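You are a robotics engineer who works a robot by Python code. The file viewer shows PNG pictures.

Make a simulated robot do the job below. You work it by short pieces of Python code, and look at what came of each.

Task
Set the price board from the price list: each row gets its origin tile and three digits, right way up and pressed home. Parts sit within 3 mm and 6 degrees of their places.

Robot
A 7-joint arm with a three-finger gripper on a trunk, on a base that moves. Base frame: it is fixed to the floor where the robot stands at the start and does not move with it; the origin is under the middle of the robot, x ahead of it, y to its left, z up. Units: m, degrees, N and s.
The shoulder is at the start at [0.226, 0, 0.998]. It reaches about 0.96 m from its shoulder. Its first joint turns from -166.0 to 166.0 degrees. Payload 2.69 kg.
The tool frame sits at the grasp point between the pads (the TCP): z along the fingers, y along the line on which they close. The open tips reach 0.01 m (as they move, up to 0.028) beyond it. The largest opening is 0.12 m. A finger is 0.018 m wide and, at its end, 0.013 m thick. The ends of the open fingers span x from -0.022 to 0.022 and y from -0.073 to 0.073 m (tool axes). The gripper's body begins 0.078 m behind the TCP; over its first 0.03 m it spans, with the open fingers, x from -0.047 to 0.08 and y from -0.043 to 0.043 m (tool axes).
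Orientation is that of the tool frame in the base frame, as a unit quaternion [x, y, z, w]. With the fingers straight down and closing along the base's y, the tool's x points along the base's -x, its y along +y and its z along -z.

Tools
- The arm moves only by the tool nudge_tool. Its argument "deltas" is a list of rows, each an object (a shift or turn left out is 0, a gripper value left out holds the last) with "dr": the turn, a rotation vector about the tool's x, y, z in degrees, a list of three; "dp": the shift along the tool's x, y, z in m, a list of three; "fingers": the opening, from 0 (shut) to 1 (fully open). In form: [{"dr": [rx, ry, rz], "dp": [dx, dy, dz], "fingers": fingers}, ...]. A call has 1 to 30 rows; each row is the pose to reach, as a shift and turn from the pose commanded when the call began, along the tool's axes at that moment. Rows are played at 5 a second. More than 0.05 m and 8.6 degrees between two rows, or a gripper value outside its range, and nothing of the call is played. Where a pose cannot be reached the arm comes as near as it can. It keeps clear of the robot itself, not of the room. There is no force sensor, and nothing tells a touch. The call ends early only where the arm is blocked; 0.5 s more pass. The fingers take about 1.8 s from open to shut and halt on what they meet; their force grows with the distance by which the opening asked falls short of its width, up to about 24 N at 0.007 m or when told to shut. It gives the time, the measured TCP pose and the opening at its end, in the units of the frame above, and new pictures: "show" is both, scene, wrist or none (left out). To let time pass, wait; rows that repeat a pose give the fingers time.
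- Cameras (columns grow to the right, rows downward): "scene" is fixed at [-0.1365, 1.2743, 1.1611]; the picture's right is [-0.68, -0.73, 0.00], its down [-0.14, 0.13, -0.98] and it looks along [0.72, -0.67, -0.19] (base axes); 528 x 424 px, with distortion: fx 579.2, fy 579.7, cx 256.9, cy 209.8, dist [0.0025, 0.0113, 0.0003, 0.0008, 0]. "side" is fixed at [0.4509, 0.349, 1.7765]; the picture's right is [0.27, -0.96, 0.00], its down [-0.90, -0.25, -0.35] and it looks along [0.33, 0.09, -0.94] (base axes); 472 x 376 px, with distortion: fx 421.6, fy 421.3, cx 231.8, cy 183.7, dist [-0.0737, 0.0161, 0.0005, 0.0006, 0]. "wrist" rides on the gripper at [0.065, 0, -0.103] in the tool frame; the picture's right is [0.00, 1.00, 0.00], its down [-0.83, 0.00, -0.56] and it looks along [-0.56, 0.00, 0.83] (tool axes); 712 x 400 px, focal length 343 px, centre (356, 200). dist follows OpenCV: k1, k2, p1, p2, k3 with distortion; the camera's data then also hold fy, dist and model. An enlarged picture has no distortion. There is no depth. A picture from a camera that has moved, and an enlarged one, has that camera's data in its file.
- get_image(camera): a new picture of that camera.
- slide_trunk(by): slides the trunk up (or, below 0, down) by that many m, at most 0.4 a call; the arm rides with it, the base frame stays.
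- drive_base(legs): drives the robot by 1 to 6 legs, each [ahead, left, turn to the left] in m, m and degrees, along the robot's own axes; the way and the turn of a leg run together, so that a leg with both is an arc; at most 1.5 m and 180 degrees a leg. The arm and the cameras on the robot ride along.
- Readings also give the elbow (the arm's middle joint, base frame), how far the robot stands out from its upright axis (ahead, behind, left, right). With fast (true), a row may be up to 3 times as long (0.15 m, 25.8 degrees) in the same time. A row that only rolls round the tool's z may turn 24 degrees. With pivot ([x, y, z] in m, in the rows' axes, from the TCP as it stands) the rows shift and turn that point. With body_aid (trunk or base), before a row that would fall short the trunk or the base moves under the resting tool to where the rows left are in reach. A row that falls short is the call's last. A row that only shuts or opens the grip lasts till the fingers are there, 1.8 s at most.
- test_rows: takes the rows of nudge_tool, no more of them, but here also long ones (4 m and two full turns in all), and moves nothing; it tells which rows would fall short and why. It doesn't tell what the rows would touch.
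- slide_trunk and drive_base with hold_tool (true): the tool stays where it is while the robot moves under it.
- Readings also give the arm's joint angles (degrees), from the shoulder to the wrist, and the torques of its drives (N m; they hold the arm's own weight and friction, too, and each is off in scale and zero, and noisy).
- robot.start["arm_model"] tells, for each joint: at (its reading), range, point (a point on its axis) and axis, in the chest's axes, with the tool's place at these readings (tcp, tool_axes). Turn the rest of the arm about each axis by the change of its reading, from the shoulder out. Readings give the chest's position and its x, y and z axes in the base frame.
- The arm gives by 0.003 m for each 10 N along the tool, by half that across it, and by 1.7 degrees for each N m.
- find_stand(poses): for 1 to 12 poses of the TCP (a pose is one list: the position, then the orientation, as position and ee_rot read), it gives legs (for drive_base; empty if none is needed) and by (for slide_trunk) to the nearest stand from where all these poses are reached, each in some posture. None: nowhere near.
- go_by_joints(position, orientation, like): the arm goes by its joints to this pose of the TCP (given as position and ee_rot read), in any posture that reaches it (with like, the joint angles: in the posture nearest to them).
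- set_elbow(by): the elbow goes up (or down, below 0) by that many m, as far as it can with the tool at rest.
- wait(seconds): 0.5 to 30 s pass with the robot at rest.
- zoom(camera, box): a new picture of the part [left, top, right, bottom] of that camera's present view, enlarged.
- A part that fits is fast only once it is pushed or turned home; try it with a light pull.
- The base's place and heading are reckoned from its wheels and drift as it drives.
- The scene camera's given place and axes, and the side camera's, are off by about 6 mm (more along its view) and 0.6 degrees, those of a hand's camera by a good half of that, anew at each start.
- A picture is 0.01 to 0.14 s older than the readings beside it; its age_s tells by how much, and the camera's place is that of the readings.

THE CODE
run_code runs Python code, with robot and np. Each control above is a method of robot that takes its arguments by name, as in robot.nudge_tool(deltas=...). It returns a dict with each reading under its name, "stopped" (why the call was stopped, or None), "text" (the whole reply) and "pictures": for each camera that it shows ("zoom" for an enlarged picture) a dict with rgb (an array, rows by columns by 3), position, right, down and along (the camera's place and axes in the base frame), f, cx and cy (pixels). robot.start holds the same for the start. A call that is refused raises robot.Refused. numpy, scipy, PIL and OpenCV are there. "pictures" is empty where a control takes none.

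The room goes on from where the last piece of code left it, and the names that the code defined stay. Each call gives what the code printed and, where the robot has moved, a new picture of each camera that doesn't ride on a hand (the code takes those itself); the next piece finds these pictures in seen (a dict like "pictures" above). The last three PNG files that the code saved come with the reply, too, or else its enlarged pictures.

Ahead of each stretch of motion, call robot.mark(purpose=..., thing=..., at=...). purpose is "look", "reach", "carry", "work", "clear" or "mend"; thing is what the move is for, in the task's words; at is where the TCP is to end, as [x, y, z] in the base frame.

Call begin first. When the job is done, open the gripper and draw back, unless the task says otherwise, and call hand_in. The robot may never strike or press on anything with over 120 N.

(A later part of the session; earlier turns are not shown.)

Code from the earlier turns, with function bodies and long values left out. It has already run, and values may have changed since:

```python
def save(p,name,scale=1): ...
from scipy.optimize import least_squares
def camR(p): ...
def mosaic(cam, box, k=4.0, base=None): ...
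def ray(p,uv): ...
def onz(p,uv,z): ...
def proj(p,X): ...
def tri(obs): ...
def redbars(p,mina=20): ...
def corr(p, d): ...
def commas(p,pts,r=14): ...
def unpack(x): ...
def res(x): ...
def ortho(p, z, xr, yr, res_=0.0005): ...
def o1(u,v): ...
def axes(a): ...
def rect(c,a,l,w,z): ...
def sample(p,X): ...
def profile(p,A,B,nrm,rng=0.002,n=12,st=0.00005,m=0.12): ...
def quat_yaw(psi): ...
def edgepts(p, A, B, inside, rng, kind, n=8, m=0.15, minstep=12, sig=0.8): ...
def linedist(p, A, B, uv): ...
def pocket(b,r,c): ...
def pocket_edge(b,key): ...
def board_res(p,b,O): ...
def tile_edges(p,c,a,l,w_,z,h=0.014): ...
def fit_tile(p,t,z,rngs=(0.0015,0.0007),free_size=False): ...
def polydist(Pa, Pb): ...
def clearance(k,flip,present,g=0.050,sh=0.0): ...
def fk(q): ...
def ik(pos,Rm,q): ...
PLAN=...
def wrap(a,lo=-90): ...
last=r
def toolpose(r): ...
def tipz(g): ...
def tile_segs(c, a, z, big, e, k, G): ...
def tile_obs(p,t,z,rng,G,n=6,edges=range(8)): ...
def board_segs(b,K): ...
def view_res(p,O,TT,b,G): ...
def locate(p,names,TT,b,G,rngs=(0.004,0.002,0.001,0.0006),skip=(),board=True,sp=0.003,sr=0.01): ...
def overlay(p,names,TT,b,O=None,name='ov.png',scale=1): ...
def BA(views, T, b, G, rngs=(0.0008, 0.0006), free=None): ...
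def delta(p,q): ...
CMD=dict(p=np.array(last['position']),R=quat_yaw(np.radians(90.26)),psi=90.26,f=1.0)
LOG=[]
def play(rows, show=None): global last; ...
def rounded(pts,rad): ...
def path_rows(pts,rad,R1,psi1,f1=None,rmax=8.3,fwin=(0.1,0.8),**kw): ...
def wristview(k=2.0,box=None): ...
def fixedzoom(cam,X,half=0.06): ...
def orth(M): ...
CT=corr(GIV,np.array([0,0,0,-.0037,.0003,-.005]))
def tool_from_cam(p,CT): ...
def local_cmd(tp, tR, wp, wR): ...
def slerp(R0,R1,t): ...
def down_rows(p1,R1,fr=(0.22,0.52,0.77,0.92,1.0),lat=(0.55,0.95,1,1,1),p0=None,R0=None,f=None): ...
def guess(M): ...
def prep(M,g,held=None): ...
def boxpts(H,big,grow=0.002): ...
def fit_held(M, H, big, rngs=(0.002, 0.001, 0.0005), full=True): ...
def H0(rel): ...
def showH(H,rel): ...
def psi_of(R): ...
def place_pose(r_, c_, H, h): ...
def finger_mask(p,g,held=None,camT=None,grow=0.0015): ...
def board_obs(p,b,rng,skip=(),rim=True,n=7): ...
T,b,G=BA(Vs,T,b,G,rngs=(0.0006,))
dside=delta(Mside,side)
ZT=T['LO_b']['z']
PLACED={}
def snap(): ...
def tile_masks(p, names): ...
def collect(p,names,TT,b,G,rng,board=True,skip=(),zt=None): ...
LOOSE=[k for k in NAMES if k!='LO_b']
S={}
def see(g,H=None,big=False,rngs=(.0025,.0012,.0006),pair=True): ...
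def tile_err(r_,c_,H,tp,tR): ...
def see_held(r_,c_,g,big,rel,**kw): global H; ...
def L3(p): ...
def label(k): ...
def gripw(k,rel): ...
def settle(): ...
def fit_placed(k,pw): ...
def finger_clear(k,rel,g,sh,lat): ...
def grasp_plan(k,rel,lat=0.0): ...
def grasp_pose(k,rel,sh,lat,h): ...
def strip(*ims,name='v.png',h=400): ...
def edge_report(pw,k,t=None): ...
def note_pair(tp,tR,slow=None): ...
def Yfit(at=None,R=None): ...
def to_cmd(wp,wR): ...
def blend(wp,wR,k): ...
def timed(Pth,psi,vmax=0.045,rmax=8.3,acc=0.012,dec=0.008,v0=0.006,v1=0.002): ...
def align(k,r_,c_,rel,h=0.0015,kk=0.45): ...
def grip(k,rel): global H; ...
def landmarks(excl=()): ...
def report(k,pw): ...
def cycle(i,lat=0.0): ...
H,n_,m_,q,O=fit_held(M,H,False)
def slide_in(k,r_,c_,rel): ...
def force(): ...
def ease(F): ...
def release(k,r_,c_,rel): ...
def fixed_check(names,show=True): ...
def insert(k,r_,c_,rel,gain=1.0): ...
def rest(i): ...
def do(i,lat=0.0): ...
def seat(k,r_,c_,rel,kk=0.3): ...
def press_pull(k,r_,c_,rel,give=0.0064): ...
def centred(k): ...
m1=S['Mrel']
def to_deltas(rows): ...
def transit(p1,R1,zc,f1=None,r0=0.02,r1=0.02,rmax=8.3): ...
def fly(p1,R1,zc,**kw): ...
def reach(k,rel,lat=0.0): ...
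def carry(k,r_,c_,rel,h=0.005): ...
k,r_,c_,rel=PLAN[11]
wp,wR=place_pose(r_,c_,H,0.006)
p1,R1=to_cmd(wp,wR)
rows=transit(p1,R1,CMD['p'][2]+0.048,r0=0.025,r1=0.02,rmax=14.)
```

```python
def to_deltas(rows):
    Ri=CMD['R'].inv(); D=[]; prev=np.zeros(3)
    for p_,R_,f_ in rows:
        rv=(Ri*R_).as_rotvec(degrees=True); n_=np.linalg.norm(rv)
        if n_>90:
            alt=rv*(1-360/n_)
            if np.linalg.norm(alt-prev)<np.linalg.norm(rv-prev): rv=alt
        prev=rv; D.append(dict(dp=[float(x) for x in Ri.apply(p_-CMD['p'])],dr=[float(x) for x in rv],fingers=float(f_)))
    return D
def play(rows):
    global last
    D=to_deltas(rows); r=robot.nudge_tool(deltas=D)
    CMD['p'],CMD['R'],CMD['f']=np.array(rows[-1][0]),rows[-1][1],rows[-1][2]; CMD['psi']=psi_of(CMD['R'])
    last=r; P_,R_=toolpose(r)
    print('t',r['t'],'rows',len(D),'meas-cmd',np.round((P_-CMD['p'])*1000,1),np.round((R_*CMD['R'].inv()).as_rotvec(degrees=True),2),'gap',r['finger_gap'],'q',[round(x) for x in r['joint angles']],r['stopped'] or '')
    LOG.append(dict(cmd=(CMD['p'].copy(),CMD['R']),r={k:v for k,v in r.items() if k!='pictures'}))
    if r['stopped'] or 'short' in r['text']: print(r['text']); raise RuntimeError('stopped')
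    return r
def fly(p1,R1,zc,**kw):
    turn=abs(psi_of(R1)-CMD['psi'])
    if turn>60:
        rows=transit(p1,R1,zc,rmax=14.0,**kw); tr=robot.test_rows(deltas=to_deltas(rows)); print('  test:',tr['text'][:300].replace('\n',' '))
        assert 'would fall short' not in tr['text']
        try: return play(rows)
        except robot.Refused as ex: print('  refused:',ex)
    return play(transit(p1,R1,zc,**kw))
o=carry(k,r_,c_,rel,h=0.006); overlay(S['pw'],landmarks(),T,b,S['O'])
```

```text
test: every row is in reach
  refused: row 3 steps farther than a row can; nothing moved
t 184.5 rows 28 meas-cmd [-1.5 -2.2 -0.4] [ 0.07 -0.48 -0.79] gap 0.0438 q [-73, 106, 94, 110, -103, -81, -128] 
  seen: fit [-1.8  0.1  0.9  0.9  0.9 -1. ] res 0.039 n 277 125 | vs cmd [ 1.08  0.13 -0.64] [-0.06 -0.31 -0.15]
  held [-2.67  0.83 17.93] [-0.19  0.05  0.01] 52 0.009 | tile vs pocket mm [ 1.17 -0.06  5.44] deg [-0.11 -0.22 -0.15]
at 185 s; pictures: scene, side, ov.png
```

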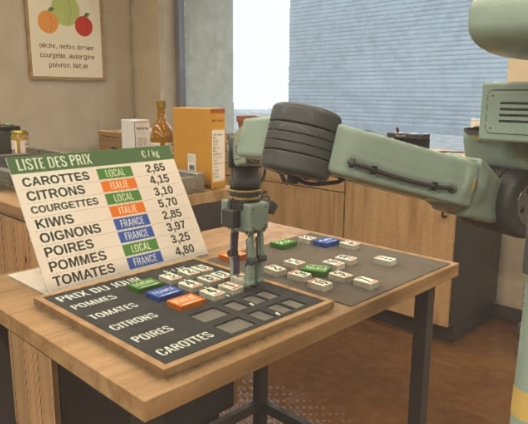

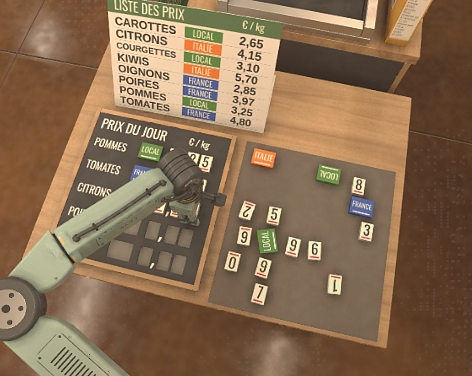

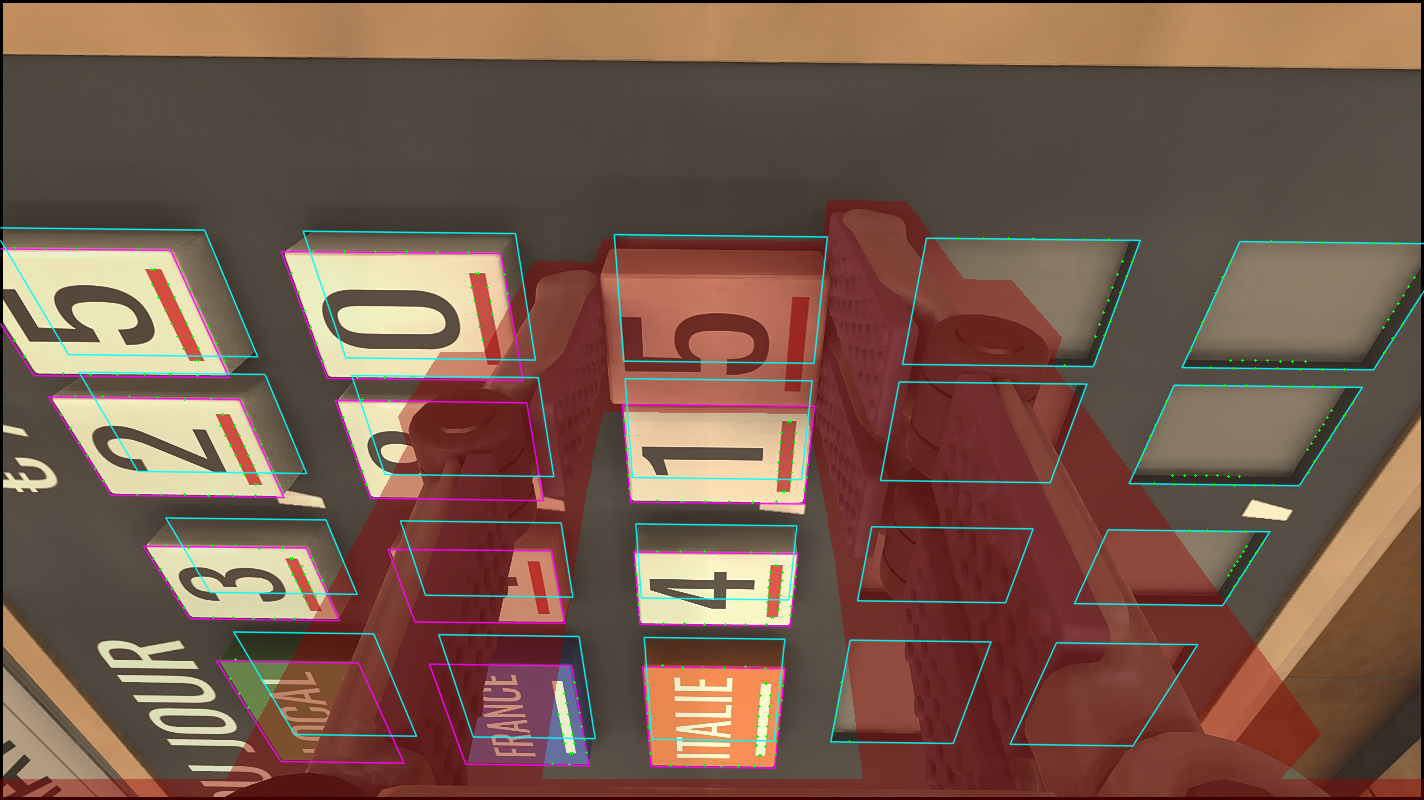

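```python
def fly(p1,R1,zc,**kw):
    rows=transit(p1,R1,zc,rmax=8.45,**kw); assert len(rows)<=30
    if abs(psi_of(R1)-CMD['psi'])>45 or CMD['psi']>60:
        tr=robot.test_rows(deltas=to_deltas(rows)); assert 'would fall short' not in tr['text'],tr['text']
    return play(rows)
seat(k,r_,c_,rel,kk=0.55); release(k,r_,c_,rel); report('1_a',S['pwrel']); strip(S['Mrel'])
```

```text
t 185.4 rows 2 meas-cmd [-0.7 -1.5 -2.2] [ 0.15 -0.07 -0.3 ] gap 0.0438 q [-73, 105, 94, 110, -103, -81, -128] 
  seen: fit [-0.9  0.3  0.1  1.5 -1.   2.8] res 0.038 n 269 122 | vs cmd [ 1.32  0.56 -0.73] [ 0.04 -0.15  0.15]
  held [-2.6   0.8  17.76] [-0.24  0.07 -0.01] 52 0.013 | tile vs pocket mm [0.43 0.39 1.46] deg [0.06 0.07 0.25]
t 186.0 rows 2 meas-cmd [-0.8 -2.7  1.7] [ 0.18  0.13 -0.75] gap 0.0438 q [-73, 105, 94, 110, -103, -81, -128] 
  seen: fit [-0.5  1.2  0.   1.8 -0.9 -2.4] res 0.041 n 270 119 | vs cmd [1.8  0.64 1.42] [ 0.16  0.06 -0.1 ]
  held [-2.6   0.8  17.78] [-0.27  0.1  -0.02] 52 0.012 | tile vs pocket mm [ 0.36  0.17 -0.65] deg [ 0.13  0.27 -0.11]
  ON THE RIM
t 187.1 rows 3 meas-cmd [ 0.  -1.5 -1.4] [ 0.18 -0.04 -0.66] gap 0.0438 q [-73, 105, 94, 110, -103, -81, -128] 
  seen: fit [-1.8  0.9 -0.   0.7 -1.  -1.2] res 0.040 n 269 116 | vs cmd [ 1.85  0.36 -0.27] [ 0.2  -0.   -0.15]
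  held [-2.61  0.8  17.78] [-0.29  0.12 -0.03] 52 0.013 | tile vs pocket mm [-0.09 -0.34 -2.13] deg [ 0.15  0.22 -0.07]
t 187.9 rows 3 meas-cmd [-1.7 -2.1  6.6] [ 0.19 -0.2  -0.58] gap 0.0438 q [-73, 105, 95, 110, -102, -81, -128] 
  seen: fit [-2.5 -0.   0.9  0.9  1.1 -1.7] res 0.039 n 262 114 | vs cmd [1.76 0.16 6.68] [ 0.12 -0.08 -0.15]
  held [-2.65  0.82 17.84] [-0.31  0.15 -0.03] 52 0.010 | tile vs pocket mm [-0.03 -0.26 -3.52] deg [ 0.04  0.16 -0.08]
t 188.6 rows 3 meas-cmd [-1.4 -2.1 -2. ] [ 0.1  -0.12 -0.66] gap 0.0438 q [-73, 106, 95, 110, -103, -80, -128] 
  seen: fit [-2.4  0.   0.8  0.6  0.5 -1.9] res 0.041 n 265 114 | vs cmd [ 2.02  0.14 -1.92] [ 0.09 -0.04 -0.18]
  held [-2.65  0.81 17.84] [-0.32  0.18 -0.07] 52 0.011 | tile vs pocket mm [-0.02 -0.27 -3.51] deg [-0.02  0.22 -0.07]
  PRESS [  2.   -0.3 -16.4] PULL [-0.3 -0.2  2.3] rise 0.01 mm (hand 0.00)
t 190.3 rows 5 meas-cmd [-0.3 -1.8 -0.5] [ 0.1  -0.12 -0.66] gap 0.0512 q [-74, 107, 93, 110, -104, -82, -127] 
  free vs cmd [1.47 0.41 0.06] pull was 2.7 N res 0.039
  SEATED 5_c off mm -0.03 -0.01, top over board 10.07, turn -0.15 40
  SEATED 1_a off mm -0.04 0.24, top over board 9.90, turn 0.02 38
at 190 s; pictures: scene, side, v.png
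```

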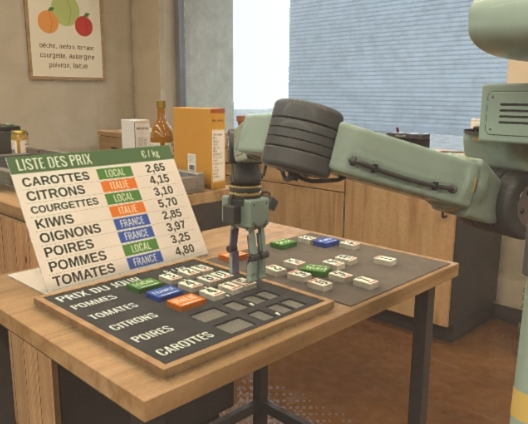

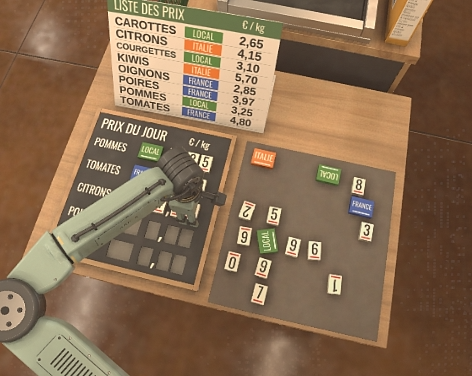

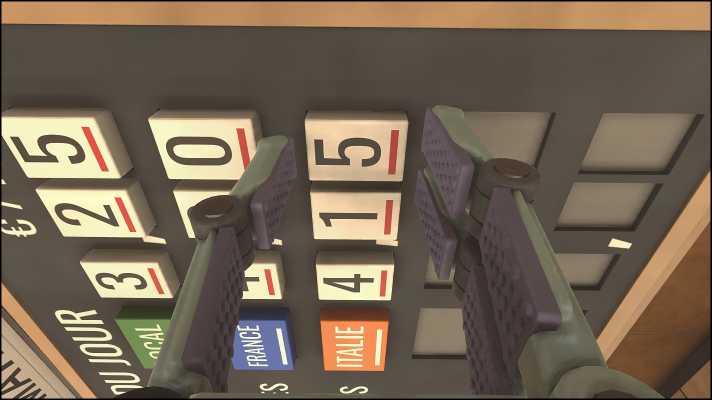

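```python
k,r_,c_,rel=PLAN[12]; print(np.round(np.array(finger_clear(k,rel,.067,0,0))*1000,1))
reach(k,rel); _=fixed_check(PLACED,show=False); overlay(S['pw'],landmarks(),T,b,S['O'],scale=0.7)
```

```text
[ 9.1 29.2]
FR_b clearance 4.5 opening 67 shift 0.0
t 194.2 rows 17 meas-cmd [-3.3 -4.1 -0.5] [ 0.13 -0.13 -0.3 ] gap 0.0678 q [-11, 99, 94, 70, -100, -89, -60] 
  seen: fit [-0.7 -1.2  0.3 -1.4 -0.4 -0.5] res 0.039 n 81 0 | vs cmd [ 0.3  -1.03  0.54] [ 0.07 -0.15  0.24]
  hover error [-0.54 -0.93 -0.46] [ 0.07 -0.15  0.24]
  tile moved [ 0.06 -0.02] -0.11 0.03 38
  fixed cams LO_b (0, 0) off -0.36 -0.28 top 10.44 turn -0.09 [28, 28]
  fixed cams 3_b (0, 1) off -0.37 -0.29 top 10.42 turn -0.06 [28, 28]
  fixed cams 5_b (0, 3) off -0.42 -0.36 top 10.40 turn 0.07 [28, 28]
  fixed cams 2_a (0, 2) off -0.39 -0.30 top 10.41 turn -0.24 [28, 28]
  fixed cams FR_a (1, 0) off -0.39 -0.24 top 10.45 turn -0.00 [28, 28]
  fixed cams 4_b (1, 1) off -0.38 -0.25 top 10.41 turn 0.23 [28, 28]
  fixed cams 8_b (1, 2) off -0.40 -0.26 top 10.41 turn -0.21 [28, 28]
  fixed cams 0_a (1, 3) off -0.41 -0.32 top 10.40 turn -0.02 [28, 28]
  fixed cams IT_b (2, 0) off -0.34 -0.22 top 10.43 turn 0.05 [28, 28]
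  fixed cams 4_a (2, 1) off -0.42 -0.23 top 10.43 turn 0.01 [28, 28]
  fixed cams 1_a (2, 2) off -0.45 -0.24 top 10.42 turn 0.02 [28, 28]
  fixed cams 5_c (2, 3) off -0.46 -0.26 top 10.41 turn -0.13 [28, 28]
at 194 s; pictures: scene, side, ov.png
```

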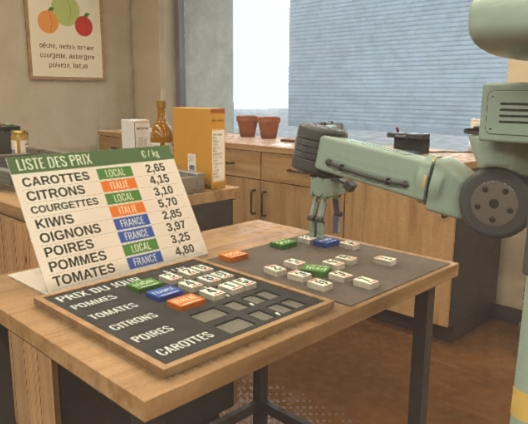

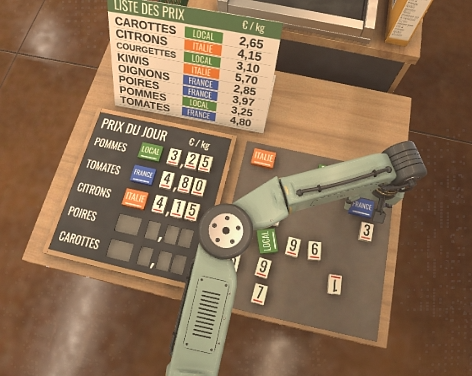

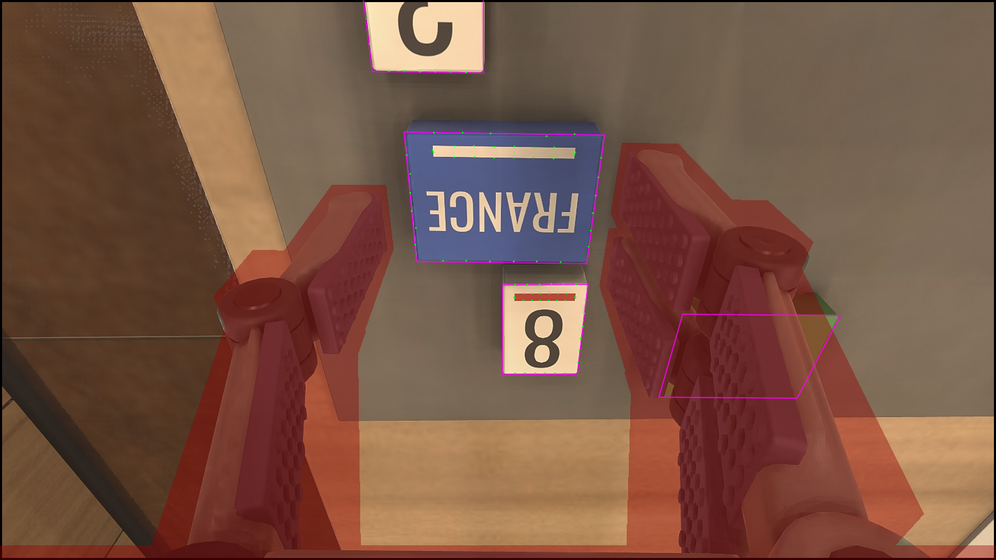

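```python
zd=mosaic('side',[215,190,345,315],5.0,base=robot.start['pictures']['side']); p=corr(zd,dside); p['f32']=p['rgb'].astype(np.float32)
offs=[]
for kk in ('3_a','6_a','9_a','1_b','5_c','7_a','9_b'):
    if kk not in LOOSE: continue
    t=T[kk]; O=collect(p,[kk],T,b,G,.0008,board=False)
    if len(O['uv'])<30: continue
    x=least_squares(lambda y:view_res(p,O,{kk:dict(t,c=t['c']+y[:2],a=t['a']+y[2])},b,G)/5e-5,np.zeros(3),loss='soft_l1',x_scale=1e-3).x; offs.append(x[:2]); print(kk,np.round(x[:2]*1000,2))
def boxpts(H,big,grow=0.002):
    w_=(.058 if big else .030)/2+grow
    return [H[0]+H[1].apply([su*(.022+grow),sv*w_,z]) for su in(-1,1) for sv in (-1,1) for z in (grow,-.014-grow)]
GD=0.0077; grip(k,rel); GD=0.007
o=carry(k,r_,c_,rel); overlay(S['pw'],landmarks(),T,b,S['O'])
```

```text
6_a [-0.03 -0.06]
9_a [-0.04  0.04]
1_b [-0.05 -0.13]
t 196.4 rows 6 meas-cmd [-4.6 -3.2 -0.6] [ 0.17 -0.1  -0.62] gap 0.0581 q [-11, 97, 95, 70, -98, -88, -60] 
  seen: fit [-0.2 -0.6  0.5 -3.   1.4 -1. ] res 0.016 n 44 0 | vs cmd [ 0.36 -1.69  0.5 ] [ 0.12 -0.32 -0.03]
  grip error [-0.14 -0.92 -0.07] held [ 0.21  0.91 18.77] [-0.05  0.19 -0.11] 52 0.021 top z -0.4
t 200.5 rows 19 meas-cmd [ 1.1 -2.1  1.5] [ 0.06  0.17 -0.83] gap 0.0581 q [-93, 97, 87, 109, -97, -91, -18] 
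  seen: fit [-0.4  1.1 -0.4  1.4  3.8  0.5] res 0.048 n 230 109 | vs cmd [ 0.95 -1.51  0.85] [ 0.02  0.25 -0.25]
  held [ 0.21  0.91 18.74] [ 0.05  0.27 -0.1 ] 52 0.017 | tile vs pocket mm [ 0.47 -1.85  6.09] deg [-0.07  0.33 -0.25]
at 201 s; pictures: scene, side, ov.png
```

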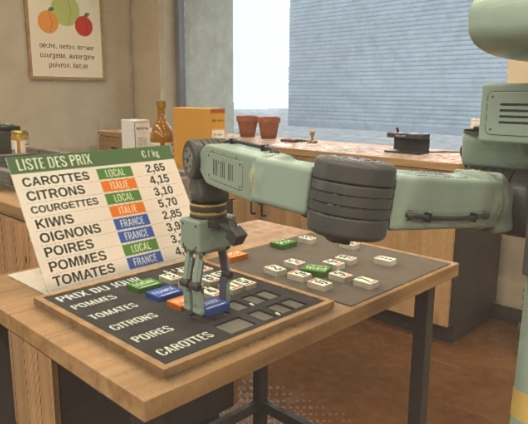

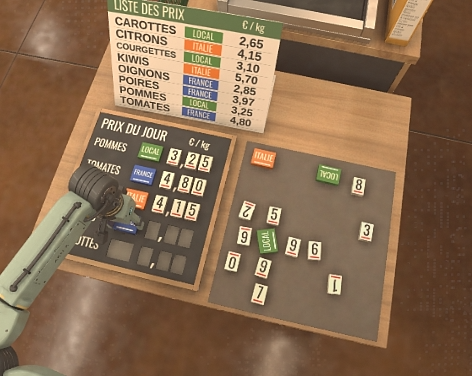

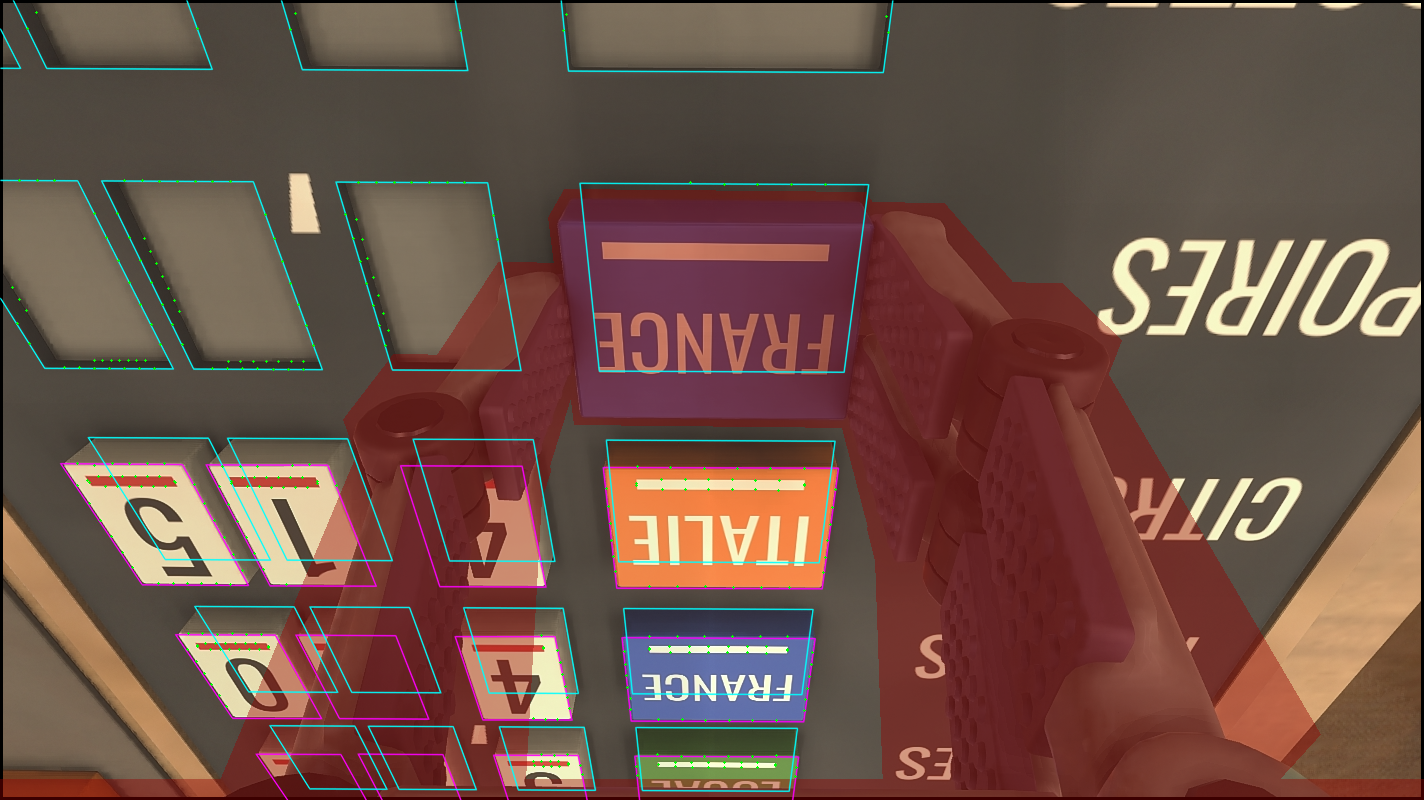

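```python
for kk in LOOSE: T[kk]['c']=T[kk]['c']+[.00035,.0002]
def tidy():
    for kk,(rr,cc) in PLACED.items(): T[kk].update(c=pocket(b,rr,cc)[0].copy(),z=b[3]+.01018)
tidy()
def seat(k,r_,c_,rel,kk=0.3):
    tq=[last['joint torques']]
    align(k,r_,c_,rel,kk=kk); tq.append(last['joint torques'])
    if np.abs(S['e'][:2]).max()>1.1: align(k,r_,c_,rel,h=0.0010,kk=0.7); tq.append(last['joint torques'])
    S['tqfree']=np.mean(tq,0)
    insert(k,r_,c_,rel)
    for n_ in range(2):
        inside=S['e'][2]<-1.0
        if not inside: print('  ON THE RIM'); assert np.abs(S['e'][:2]).max()<2.5; slide_in(k,r_,c_,rel)
    assert S['e'][2]<-1.0,'not inside'
    if np.abs(S['e'][:2]).max()<0.4: note_pair(S['tp'],S['tR'],1)
    press_pull(k,r_,c_,rel)
def insert(k,r_,c_,rel,gain=1.0):
    wp,wR=place_pose(r_,c_,H,-0.0030); p1,R1=local_cmd(S['tp'],S['tR'],wp,wR)
    pm,_=to_cmd(wp,wR); p1[:2]=p1[:2]*0.85+pm[:2]*0.15; p1[2]=min(p1[2],0.5*(p1[2]+pm[2])); R1=slerp(CMD['R'],R1,0.5)
    rows=down_rows(p1,R1,fr=(0.45,1),lat=(1,1)) if np.abs(S['e'][:2]).max()<0.35 else down_rows(p1,R1,fr=(0.1,0.6,1),lat=(1,1,1))
    play(rows); settle()
    return see_held(r_,c_,gripw(k,rel),T[k]['w']>.04,rel,pair=False)
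seat(k,r_,c_,rel,kk=0.7); release(k,r_,c_,rel); strip(S['Mrel'])
```

```text
t 201.2 rows 2 meas-cmd [ 0.  -1.8 -0.3] [ 0.32  0.09 -0.43] gap 0.0581 q [-93, 96, 87, 109, -96, -90, -19] 
  seen: fit [0.9 0.4 0.6 2.1 2.7 0.4] res 0.033 n 215 136 | vs cmd [ 1.05 -1.22  0.34] [0.24 0.17 0.05]
  held [ 0.22  0.9  18.73] [ 0.13  0.3  -0.05] 52 0.015 | tile vs pocket mm [ 0.27 -0.03  1.26] deg [0.14 0.02 0.17]
t 201.9 rows 2 meas-cmd [ 0.4 -1.7 -0.7] [ 0.28  0.09 -0.35] gap 0.0581 q [-93, 96, 88, 109, -96, -90, -19] 
  seen: fit [ 1.   1.8  1.2  0.6  1.4 -0.9] res 0.032 n 190 135 | vs cmd [ 0.79 -0.88  0.19] [0.23 0.2  0.14]
  held [ 0.21  0.9  18.74] [ 0.19  0.33 -0.02] 52 0.016 | tile vs pocket mm [-0.24  0.3  -3.15] deg [0.02 0.07 0.15]
t 202.6 rows 3 meas-cmd [ 1.4 -1.5  6.2] [ 0.04  0.2  -0.35] gap 0.0581 q [-93, 96, 88, 109, -96, -90, -19] 
  seen: fit [ 0.  -0.3  0.   1.4  1.1 -0.5] res 0.033 n 188 135 | vs cmd [ 0.74 -0.75  6.22] [0.08 0.29 0.12]
  held [ 0.22  0.89 18.73] [ 0.19  0.41 -0.05] 52 0.016 | tile vs pocket mm [-0.01 -0.05 -3.93] deg [-0.13  0.25  0.17]
t 203.5 rows 3 meas-cmd [ 1.8 -1.3 -2. ] [ 0.16  0.32 -0.47] gap 0.0581 q [-93, 96, 88, 109, -96, -90, -19] 
  seen: fit [ 0.  -0.3  0.1  1.3  1.3 -0.4] res 0.033 n 188 136 | vs cmd [ 1.09 -0.44 -1.97] [0.12 0.34 0.11]
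  held [ 0.24  0.9  18.7 ] [ 0.18  0.41 -0.05] 52 0.021 | tile vs pocket mm [-0.03 -0.06 -3.86] deg [-0.08  0.3   0.16]
  PRESS [  2.6   2.9 -14.3] PULL [ 1.7 -2.3  6.1] rise 0.07 mm (hand 0.04)
t 205.1 rows 5 meas-cmd [ 0.9 -1.5 -0.4] [-0.18 -0.15 -0.47] gap 0.0652 q [-93, 97, 86, 109, -97, -91, -18] 
  free vs cmd [ 0.78 -0.61 -0.77] pull was 6.3 N res 0.036
  SEATED FR_b off mm -0.06 -0.04, top over board 10.39, turn 0.19 39
at 205 s; pictures: scene, side, v.png
```

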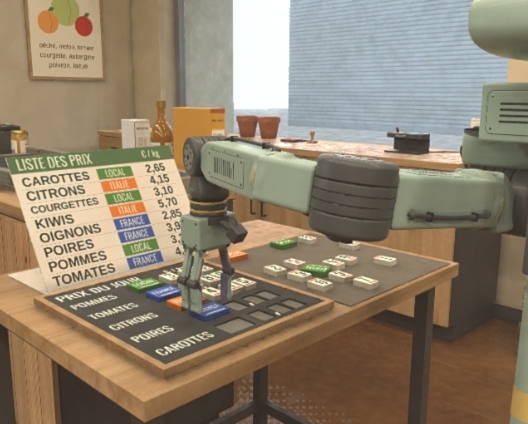

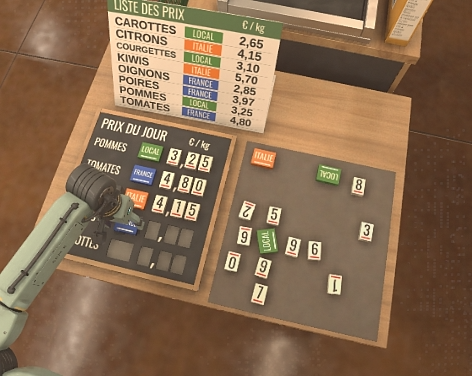

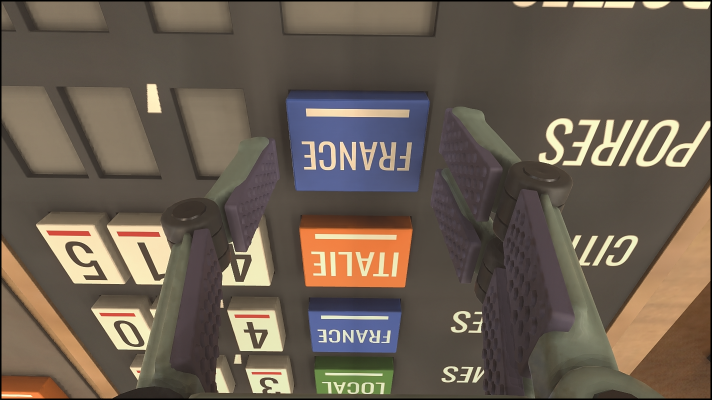

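```python
def release(k,r_,c_,rel):
    g=gripw(k,rel)+(0.007 if gripw(k,rel)>.04 else 0.0055); f=g/0.12
    top=S['tp']+S['tR'].apply(H[0]); T[k].update(c=top[:2],z=top[2],a=b[2]+np.radians(S['rv'][2]))
    p0=CMD['p']-[0,0,S['pull']+0.0015]+ease(S['F2'])*0.8; R0=CMD['R']; p1=p0+[0,0,0.018]; f0=CMD['f']
    robot.mark(purpose='clear',thing=label(k),at=L3(p1))
    play([(p0,R0,f0),(p0,R0,f0),(p0,R0,f),(p0+[0,0,.006],R0,f),(p1,R0,f)]); settle()
    PLACED[k]=(r_,c_); M=snap(); M['mask']=finger_mask(M,g,None,CT)
    pw,d,O,m=locate(guess(M),landmarks([k]),T,b,G,rngs=(.0025,.0012,.0006),skip=tuple(PLACED.values()),sp=.0015,sr=.003)
    tp,tR=tool_from_cam(pw,CT); Ry,ty=Yfit(); tq=np.array(last['joint torques']); J=S['J']
    print('  free vs cmd',np.round((tp-Ry.apply(CMD['p'])-ty)*1000,2),'pull was %.1f N'%((S['tqpull']-tq)[1:3]@J/(J@J)),'res %.3f'%m)
    T[k].update(report(k,pw)); S.update(Mrel=M,pwrel=pw)
tidy(); do(13); centred('3_a')
```

```text
3_a clearance 4.5 opening 39 shift 0.0
t 209.3 rows 19 meas-cmd [-3.3 -2.1 -1.3] [ 0.14  0.1  -0.38] gap 0.0391 q [-13, 100, 94, 83, -101, -87, -70] 
  seen: fit [ 0.5 -0.4  0.8 -0.5 -0.5 -0.6] res 0.035 n 51 0 | vs cmd [ 1.07 -1.14  0.37] [-0.01  0.07  0.11]
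  hover error [-1.06 -0.2   0.03] [-0.01  0.07  0.11]
  tile moved [ 0.03 -0.02] -0.08 -0.15 40
t 211.5 rows 6 meas-cmd [-4.5 -1.8 -1.4] [ 0.14  0.14 -0.31] gap 0.0299 q [-13, 99, 95, 83, -99, -86, -70] 
  seen: fit [-1.  -0.4 -1.7 -1.4 -0.6  0.6] res 0.035 n 12 0 | vs cmd [-0.65 -0.42  0.85] [-0.05  0.07  0.06]
  grip error [ 1.36  0.68 -0.5 ] held [ 0.44  0.98 18.59] [ 0.08  0.11 -0.4 ] 52 0.024 top z 0.91
t 215.4 rows 18 meas-cmd [ 0.2 -1.4 -1.8] [-0.17 -0.02 -0.53] gap 0.0299 q [-90, 97, 87, 116, -98, -90, -28] 
  seen: fit [-0.3 -0.8 -1.   1.4 -1.8 -2.3] res 0.032 n 213 131 | vs cmd [ 1.12 -0.31 -0.68] [-0.28  0.02 -0.05]
  held [ 0.46  0.94 18.51] [ 0.14  0.19 -0.25] 52 0.019 | tile vs pocket mm [ 0.39 -0.05  4.33] deg [-0.34  0.11 -0.2 ]
t 216.2 rows 2 meas-cmd [-0.8 -1.5 -0.3] [-0.43  0.06 -0.7 ] gap 0.0299 q [-90, 97, 87, 116, -98, -89, -28] 
  seen: fit [-0.1  0.2  0.7 -0.1 -1.8 -0.2] res 0.031 n 185 130 | vs cmd [ 1.4  -0.25 -0.32] [-0.46  0.13 -0.2 ]
  held [ 0.47  0.94 18.48] [ 0.19  0.23 -0.25] 52 0.017 | tile vs pocket mm [ 0.5  -0.06  1.4 ] deg [-0.43  0.19 -0.2 ]
t 217.0 rows 3 meas-cmd [ 0.8 -1.8  0. ] [-0.3  -0.31 -0.34] gap 0.0299 q [-90, 97, 88, 116, -97, -89, -29] 
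  seen: fit [-0.4  1.1  0.5  1.8  1.  -2.7] res 0.033 n 160 132 | vs cmd [ 1.46 -0.36  0.03] [-0.27 -0.15  0.2 ]
  held [ 0.46  0.94 18.5 ] [ 0.22  0.25 -0.22] 52 0.016 | tile vs pocket mm [ 0.23 -0.1  -2.76] deg [-0.07 -0.17  0.27]
t 217.8 rows 3 meas-cmd [ 1.1 -1.9  6.1] [-0.41 -0.2  -0.34] gap 0.0299 q [-90, 96, 88, 116, -97, -89, -29] 
  seen: fit [ 0.   0.5  1.6  0.6 -1.1 -0.7] res 0.031 n 156 133 | vs cmd [ 1.4  -0.2   6.67] [-0.34 -0.01  0.21]
  held [ 0.42  0.92 18.53] [ 0.28  0.33 -0.14] 52 0.019 | tile vs pocket mm [-0.05 -0.03 -3.8 ] deg [-0.2   0.05  0.21]
t 218.5 rows 3 meas-cmd [ 1.2 -1.9 -2.5] [-0.41 -0.2  -0.34] gap 0.0299 q [-90, 96, 88, 116, -97, -89, -29] 
  seen: fit [ 0.1  0.6  1.6  0.9 -1.5 -0.8] res 0.027 n 158 133 | vs cmd [ 1.54 -0.12 -1.93] [-0.37 -0.05  0.19]
  held [ 0.43  0.91 18.5 ] [ 0.3   0.42 -0.09] 52 0.017 | tile vs pocket mm [-0.06 -0.06 -3.78] deg [-0.25  0.09  0.15]
  PRESS [  1.2   0.5 -18.1] PULL [-2.5 -1.9  2.9] rise 0.02 mm (hand -0.00)
t 220.2 rows 5 meas-cmd [ 1.7 -2.3 -0.8] [ 0.04  0.15 -0.33] gap 0.0352 q [-89, 98, 86, 116, -99, -90, -29] 
  free vs cmd [ 1.89 -1.7  -0.17] pull was 1.7 N res 0.028
  SEATED 3_a off mm 0.03 0.00, top over board 10.05, turn 0.11 40
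at 220 s; pictures: scene, side, v.png
```

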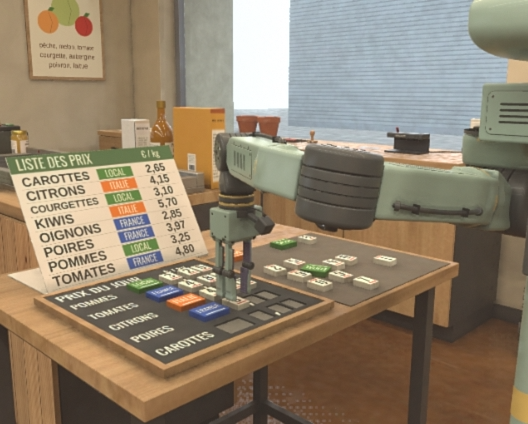

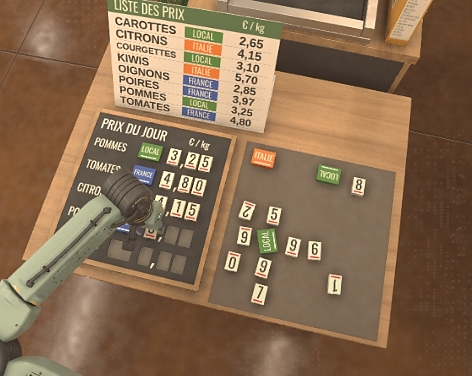

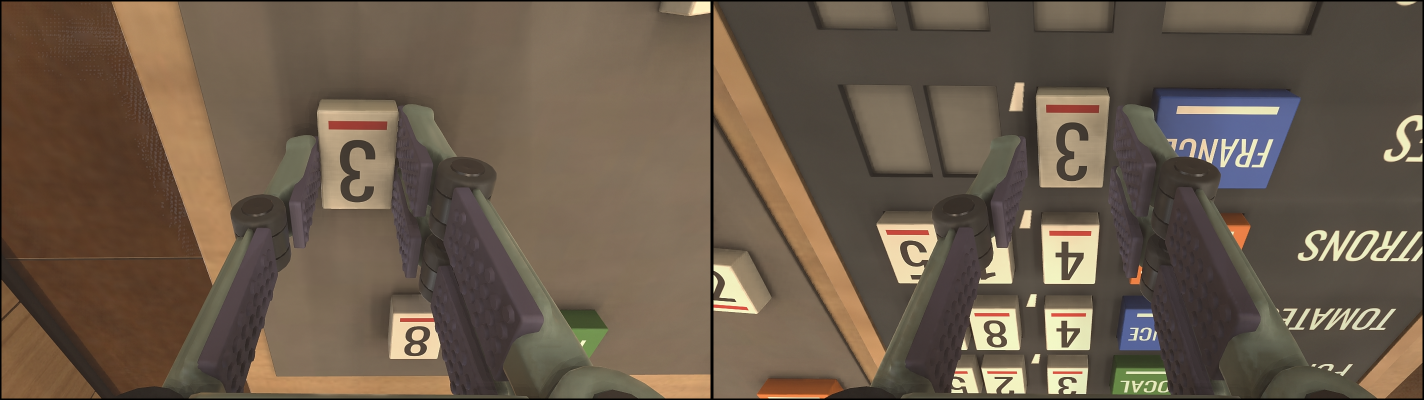

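```python
def release(k,r_,c_,rel):
    g=gripw(k,rel)+0.007; f=g/0.12
    top=S['tp']+S['tR'].apply(H[0]); T[k].update(c=top[:2],z=top[2],a=b[2]+np.radians(S['rv'][2]))
    p0=CMD['p']-[0,0,S['pull']+0.0015]+ease(S['F2'])*0.8; R0=CMD['R']; p1=p0+[0,0,0.018]; f0=CMD['f']
    robot.mark(purpose='clear',thing=label(k),at=L3(p1))
    play([(p0,R0,f0),(p0,R0,f0),(p0,R0,f),(p0+[0,0,.006],R0,f),(p1,R0,f)]); settle()
    PLACED[k]=(r_,c_); M=snap(); M['mask']=finger_mask(M,g,None,CT)
    pw,d,O,m=locate(guess(M),landmarks([k]),T,b,G,rngs=(.0025,.0012,.0006),skip=tuple(PLACED.values()),sp=.0015,sr=.003)
    tp,tR=tool_from_cam(pw,CT); Ry,ty=Yfit(); tq=np.array(last['joint torques']); J=S['J']
    print('  free vs cmd',np.round((tp-Ry.apply(CMD['p'])-ty)*1000,2),'pull was %.1f N'%((S['tqpull']-tq)[1:3]@J/(J@J)),'res %.3f'%m)
    T[k].update(report(k,pw)); S.update(Mrel=M,pwrel=pw)
tidy(); do(14); centred('7_a')
```

```text
7_a clearance 4.5 opening 39 shift 0.0
t 223.1 rows 13 meas-cmd [-2.8 -0.7 -0.4] [-0.11 -0.01 -0.43] gap 0.0391 q [-60, 105, 85, 140, -104, -81, -80] 
  seen: fit [ 0.   0.9 -0.4  0.2 -0.4 -0.5] res 0.039 n 239 20 | vs cmd [ 1.05 -0.65  0.07] [-0.18 -0.01  0.02]
  hover error [-1.26 -0.56  0.27] [-0.18 -0.01  0.02]
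  tile moved [0.01 0.01] -0.08 -0.16 40
t 225.3 rows 6 meas-cmd [-2.6 -0.6 -0.1] [-0.22 -0.02 -0.41] gap 0.03 q [-60, 105, 88, 141, -100, -80, -81] 
  seen: fit [ 0.1  0.  -0.5 -0.  -0.5 -0.3] res 0.036 n 124 11 | vs cmd [ 1.3  -0.18  0.07] [-0.27  0.   -0.  ]
  grip error [-0.54  0.38  0.04] held [ 0.54  0.84 18.94] [-0.04  0.19  0.13] 52 0.019 top z 0.02
t 228.0 rows 11 meas-cmd [ 0.3 -0.8 -0.1] [ 0.04 -0.17 -0.72] gap 0.03 q [-83, 99, 87, 122, -99, -88, -42] 
  seen: fit [ 0.5  0.4  1.   2.7  0.3 -1.3] res 0.043 n 380 23 | vs cmd [ 1.61 -0.17 -0.08] [ 0.   -0.07 -0.18]
  held [ 0.57  0.85 18.82] [-0.07  0.26  0.08] 52 0.021 | tile vs pocket mm [ 0.81 -0.13  5.15] deg [ 0.03 -0.01 -0.13]
t 228.6 rows 2 meas-cmd [ 1.2 -2.1 -1. ] [ 0.07 -0.12 -0.72] gap 0.03 q [-83, 98, 87, 122, -99, -88, -42] 
  seen: fit [ 0.5  0.9 -0.2  1.1  0.  -0.2] res 0.038 n 355 60 | vs cmd [ 2.15 -0.03 -0.11] [ 0.02 -0.03 -0.19]
  held [ 0.59  0.86 18.78] [-0.1   0.3   0.05] 52 0.022 | tile vs pocket mm [1.06 0.06 1.52] deg [ 0.05  0.03 -0.11]
t 229.7 rows 3 meas-cmd [ 0.5 -0.8 -1.7] [-0.02  0.01 -0.78] gap 0.03 q [-83, 98, 88, 122, -98, -87, -42] 
  seen: fit [ 0.1  0.4  1.1  2.2 -0.1 -1.2] res 0.036 n 308 58 | vs cmd [ 1.89 -0.05 -0.71] [-0.04  0.05 -0.23]
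  held [ 0.58  0.87 18.79] [-0.14  0.34  0.04] 52 0.019 | tile vs pocket mm [-0.22 -0.   -3.61] deg [ 0.    0.14 -0.09]
t 230.5 rows 3 meas-cmd [ 0.  -0.9  5.1] [ 0.09 -0.1  -0.77] gap 0.03 q [-83, 98, 88, 122, -98, -87, -42] 
  seen: fit [ 0.   0.3  1.   2.3  0.2 -0.9] res 0.036 n 309 59 | vs cmd [ 1.36 -0.24  6.06] [ 0.07  0.02 -0.26]
  held [ 0.59  0.89 18.75] [-0.15  0.39  0.01] 52 0.020 | tile vs pocket mm [-0.23  0.03 -3.61] deg [ 0.13  0.16 -0.09]
t 231.2 rows 3 meas-cmd [ 0.1 -0.9 -3.5] [ 0.09 -0.1  -0.77] gap 0.03 q [-83, 98, 88, 123, -98, -87, -42] 
  seen: fit [ 0.4  0.3  1.7  1.5  0.5 -1.7] res 0.037 n 310 57 | vs cmd [ 1.52 -0.26 -2.53] [ 0.08  0.   -0.21]
  held [ 0.59  0.9  18.72] [-0.17  0.44  0.02] 52 0.021 | tile vs pocket mm [-0.25  0.04 -3.56] deg [ 0.16  0.19 -0.06]
  PRESS [  1.3  -0.1 -18.6] PULL [-2.7 -1.7  5.7] rise 0.04 mm (hand 0.01)
t 232.8 rows 5 meas-cmd [-0.8 -2.6 -1.7] [ 0.21 -0.1  -0.55] gap 0.0372 q [-83, 99, 86, 122, -100, -88, -42] 
  free vs cmd [ 0.06 -1.33 -1.38] pull was 3.1 N res 0.042
  SEATED 7_a off mm -0.01 0.00, top over board 10.13, turn -0.16 40
at 233 s; pictures: scene, side, v.png
```

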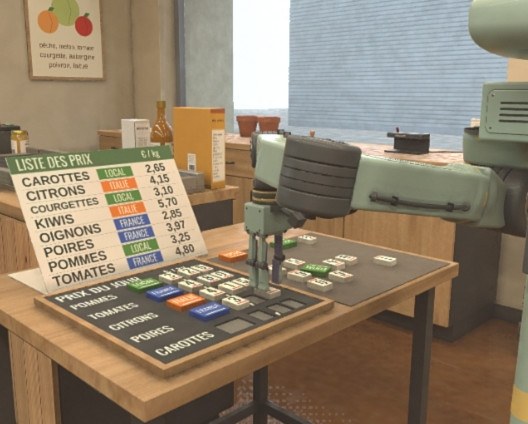

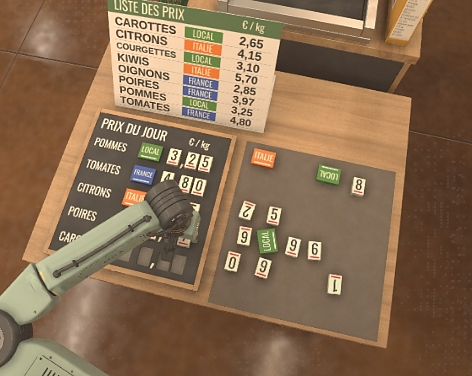

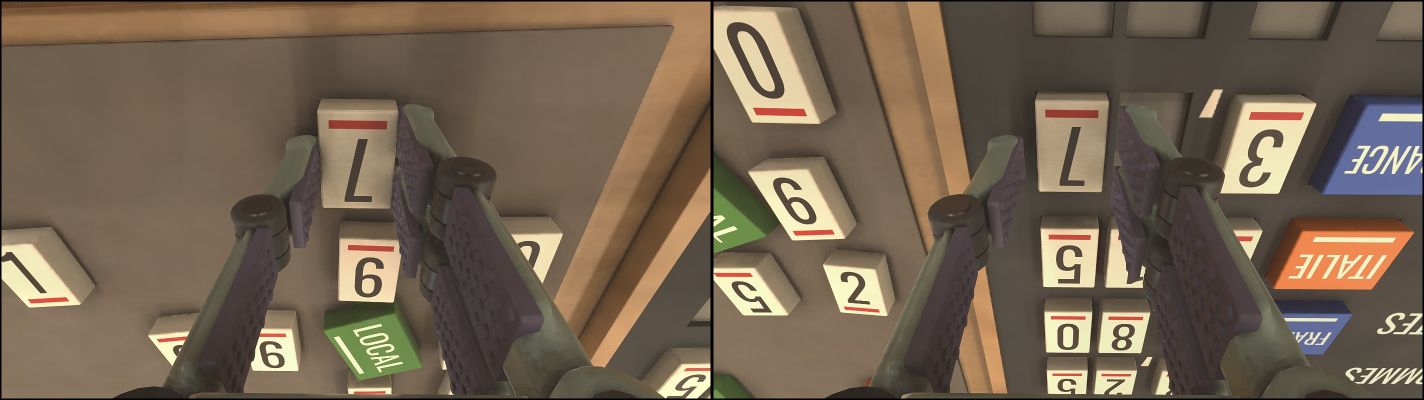

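```python
tidy()
PLAN[15:]=[('LO_c',4,0,0),('9_a',3,2,0),('6_a',4,2,0),('5_a',4,3,0),('2_b',4,1,180)]
for lat in (0,.004,.006,.008,.010,-.006):
    sc,g,sh=grasp_plan('LO_c',0,lat); print(lat,round(sc*1000,1),g,round(sh,4),np.round(np.array(finger_clear('LO_c',0,g,sh,lat))*1000,1))
```

```text
0 0.7 0.048999999999999995 -0.0015 [0.7 8.8]
0.004 1.4 0.048999999999999995 -0.001 [1.4 7.8]
0.006 1.5 0.048999999999999995 -0.0005 [1.5 7.5]
0.008 2.0 0.048999999999999995 -0.0005 [2.1 6.8]
0.01 2.2 0.048999999999999995 0.0 [2.2 6.5]
-0.006 -0.6 0.048999999999999995 -0.002 [-0.5 10.6]
at 233 s; pictures: none, as the robot has not moved
```

```python
def grasp_plan(k,rel,lat=0.0):
    w_=gripw(k,rel); best=None
    for g in w_+np.array([.006,.007,.008,.009]):
        for sh in np.arange(-.002,.00201,.00025):
            sc=min(min(finger_clear(k,rel,g,sh,lat)),(g-w_)/2-abs(sh))-0.02*abs(sh)
            if best is None or sc>best[0]: best=(sc,g,sh)
    return best
do(15,lat=0.007); centred('LO_c')
```

```text
LO_c clearance 1.8 opening 50 shift -1.0
t 235.3 rows 10 meas-cmd [-2.  -1.7 -2.6] [-0.25  0.05 -0.63] gap 0.0506 q [-53, 104, 90, 119, -103, -83, -87] 
  seen: fit [ 0.2  1.2  0.1  2.1 -0.3 -0.1] res 0.030 n 319 0 | vs cmd [ 1.87  0.2  -1.46] [-0.32  0.19 -0.07]
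  hover error [-1.52 -0.32  1.55] [-0.32  0.19 -0.07]
  tile moved [-0.03 -0.  ] 0.03 -0.1 36
t 237.6 rows 6 meas-cmd [-1.9 -1.5  0.6] [-0.03 -0.1  -0.54] gap 0.0437 q [-53, 103, 92, 119, -100, -82, -88] 
  seen: fit [ 0.2  0.7  0.5  1.  -0.2 -1. ] res 0.028 n 232 0 | vs cmd [ 1.23 -0.44  0.09] [-0.1  -0.06 -0.13]
  grip error [ 0.37 -0.42 -1.15] held [-7.46  0.85 20.48] [0.22 0.02 0.05] 51 0.022 top z -0.3
t 241.8 rows 19 meas-cmd [ 1.2 -1.4 -0.7] [ 0.18 -0.12 -0.35] gap 0.0437 q [-103, 89, 81, 118, -93, -98, 72] 
  seen: fit [ 0.7 -0.5 -0.2  0.9 -0.5 -1.8] res 0.037 n 143 102 | vs cmd [-0.19  0.17 -0.  ] [0.26 0.01 0.1 ]
  held [-7.39  0.87 20.37] [ 0.29  0.   -0.02] 52 0.016 | tile vs pocket mm [-0.45  0.33  5.14] deg [0.24 0.06 0.16]
t 242.4 rows 2 meas-cmd [ 1.4 -0.4 -0.9] [ 0.23  0.12 -0.25] gap 0.0437 q [-103, 89, 82, 118, -93, -98, 72] 
  seen: fit [ 0.9 -1.2 -1.5  1.3 -1.4 -0.3] res 0.038 n 136 147 | vs cmd [-0.3   0.39 -0.44] [0.31 0.1  0.19]
  held [-7.38  0.87 20.34] [ 0.26 -0.01 -0.  ] 52 0.017 | tile vs pocket mm [-0.4   0.41  1.11] deg [0.23 0.06 0.15]
t 243.4 rows 3 meas-cmd [ 0.6 -1.2 -1.3] [ 0.02  0.14 -0.5 ] gap 0.0437 q [-103, 88, 82, 118, -92, -98, 72] 
  seen: fit [ 0.8 -1.6 -0.7  0.4 -0.2 -3.3] res 0.040 n 130 141 | vs cmd [ 0.07  0.58 -0.46] [-0.01  0.12  0.19]
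  held [-7.4   0.86 20.38] [ 0.3  -0.02 -0.01] 52 0.016 | tile vs pocket mm [ 0.3   0.04 -3.11] deg [-0.21  0.11  0.08]
t 244.0 rows 3 meas-cmd [ 0.8 -0.5  4.7] [ 0.1   0.23 -0.5 ] gap 0.0437 q [-103, 88, 82, 118, -92, -98, 72] 
  seen: fit [ 0.8 -0.9 -0.   0.7  0.9 -1.6] res 0.041 n 125 147 | vs cmd [-0.03  0.52  5.56] [-0.02  0.22  0.23]
  held [-7.41  0.86 20.42] [ 0.35 -0.03  0.  ] 52 0.016 | tile vs pocket mm [-0.09 -0.12 -4.01] deg [-0.23  0.26  0.11]
t 244.7 rows 3 meas-cmd [ 1.1 -0.7 -3.2] [ 0.1   0.23 -0.5 ] gap 0.0437 q [-103, 88, 82, 118, -92, -98, 72] 
  seen: fit [ 0.8 -0.9  0.   0.7  0.8 -1.6] res 0.039 n 125 147 | vs cmd [ 0.27  0.39 -2.39] [-0.01  0.24  0.21]
  held [-7.4   0.87 20.39] [ 0.35 -0.04  0.01] 52 0.015 | tile vs pocket mm [-0.1  -0.11 -3.98] deg [-0.23  0.28  0.09]
  PRESS [  2.5  -1.  -13.7] PULL [-0.4 -0.5  6.2] rise 0.03 mm (hand 0.01)
t 246.3 rows 5 meas-cmd [ 1.5 -1.7 -1. ] [-0.06  0.06 -0.42] gap 0.0515 q [-103, 89, 80, 118, -94, -98, 72] 
  free vs cmd [ 1.02 -0.71 -0.41] pull was 4.5 N res 0.035
  SEATED LO_c off mm -0.02 0.09, top over board 10.39, turn 0.11 40
at 246 s; pictures: scene, side, v.png
```

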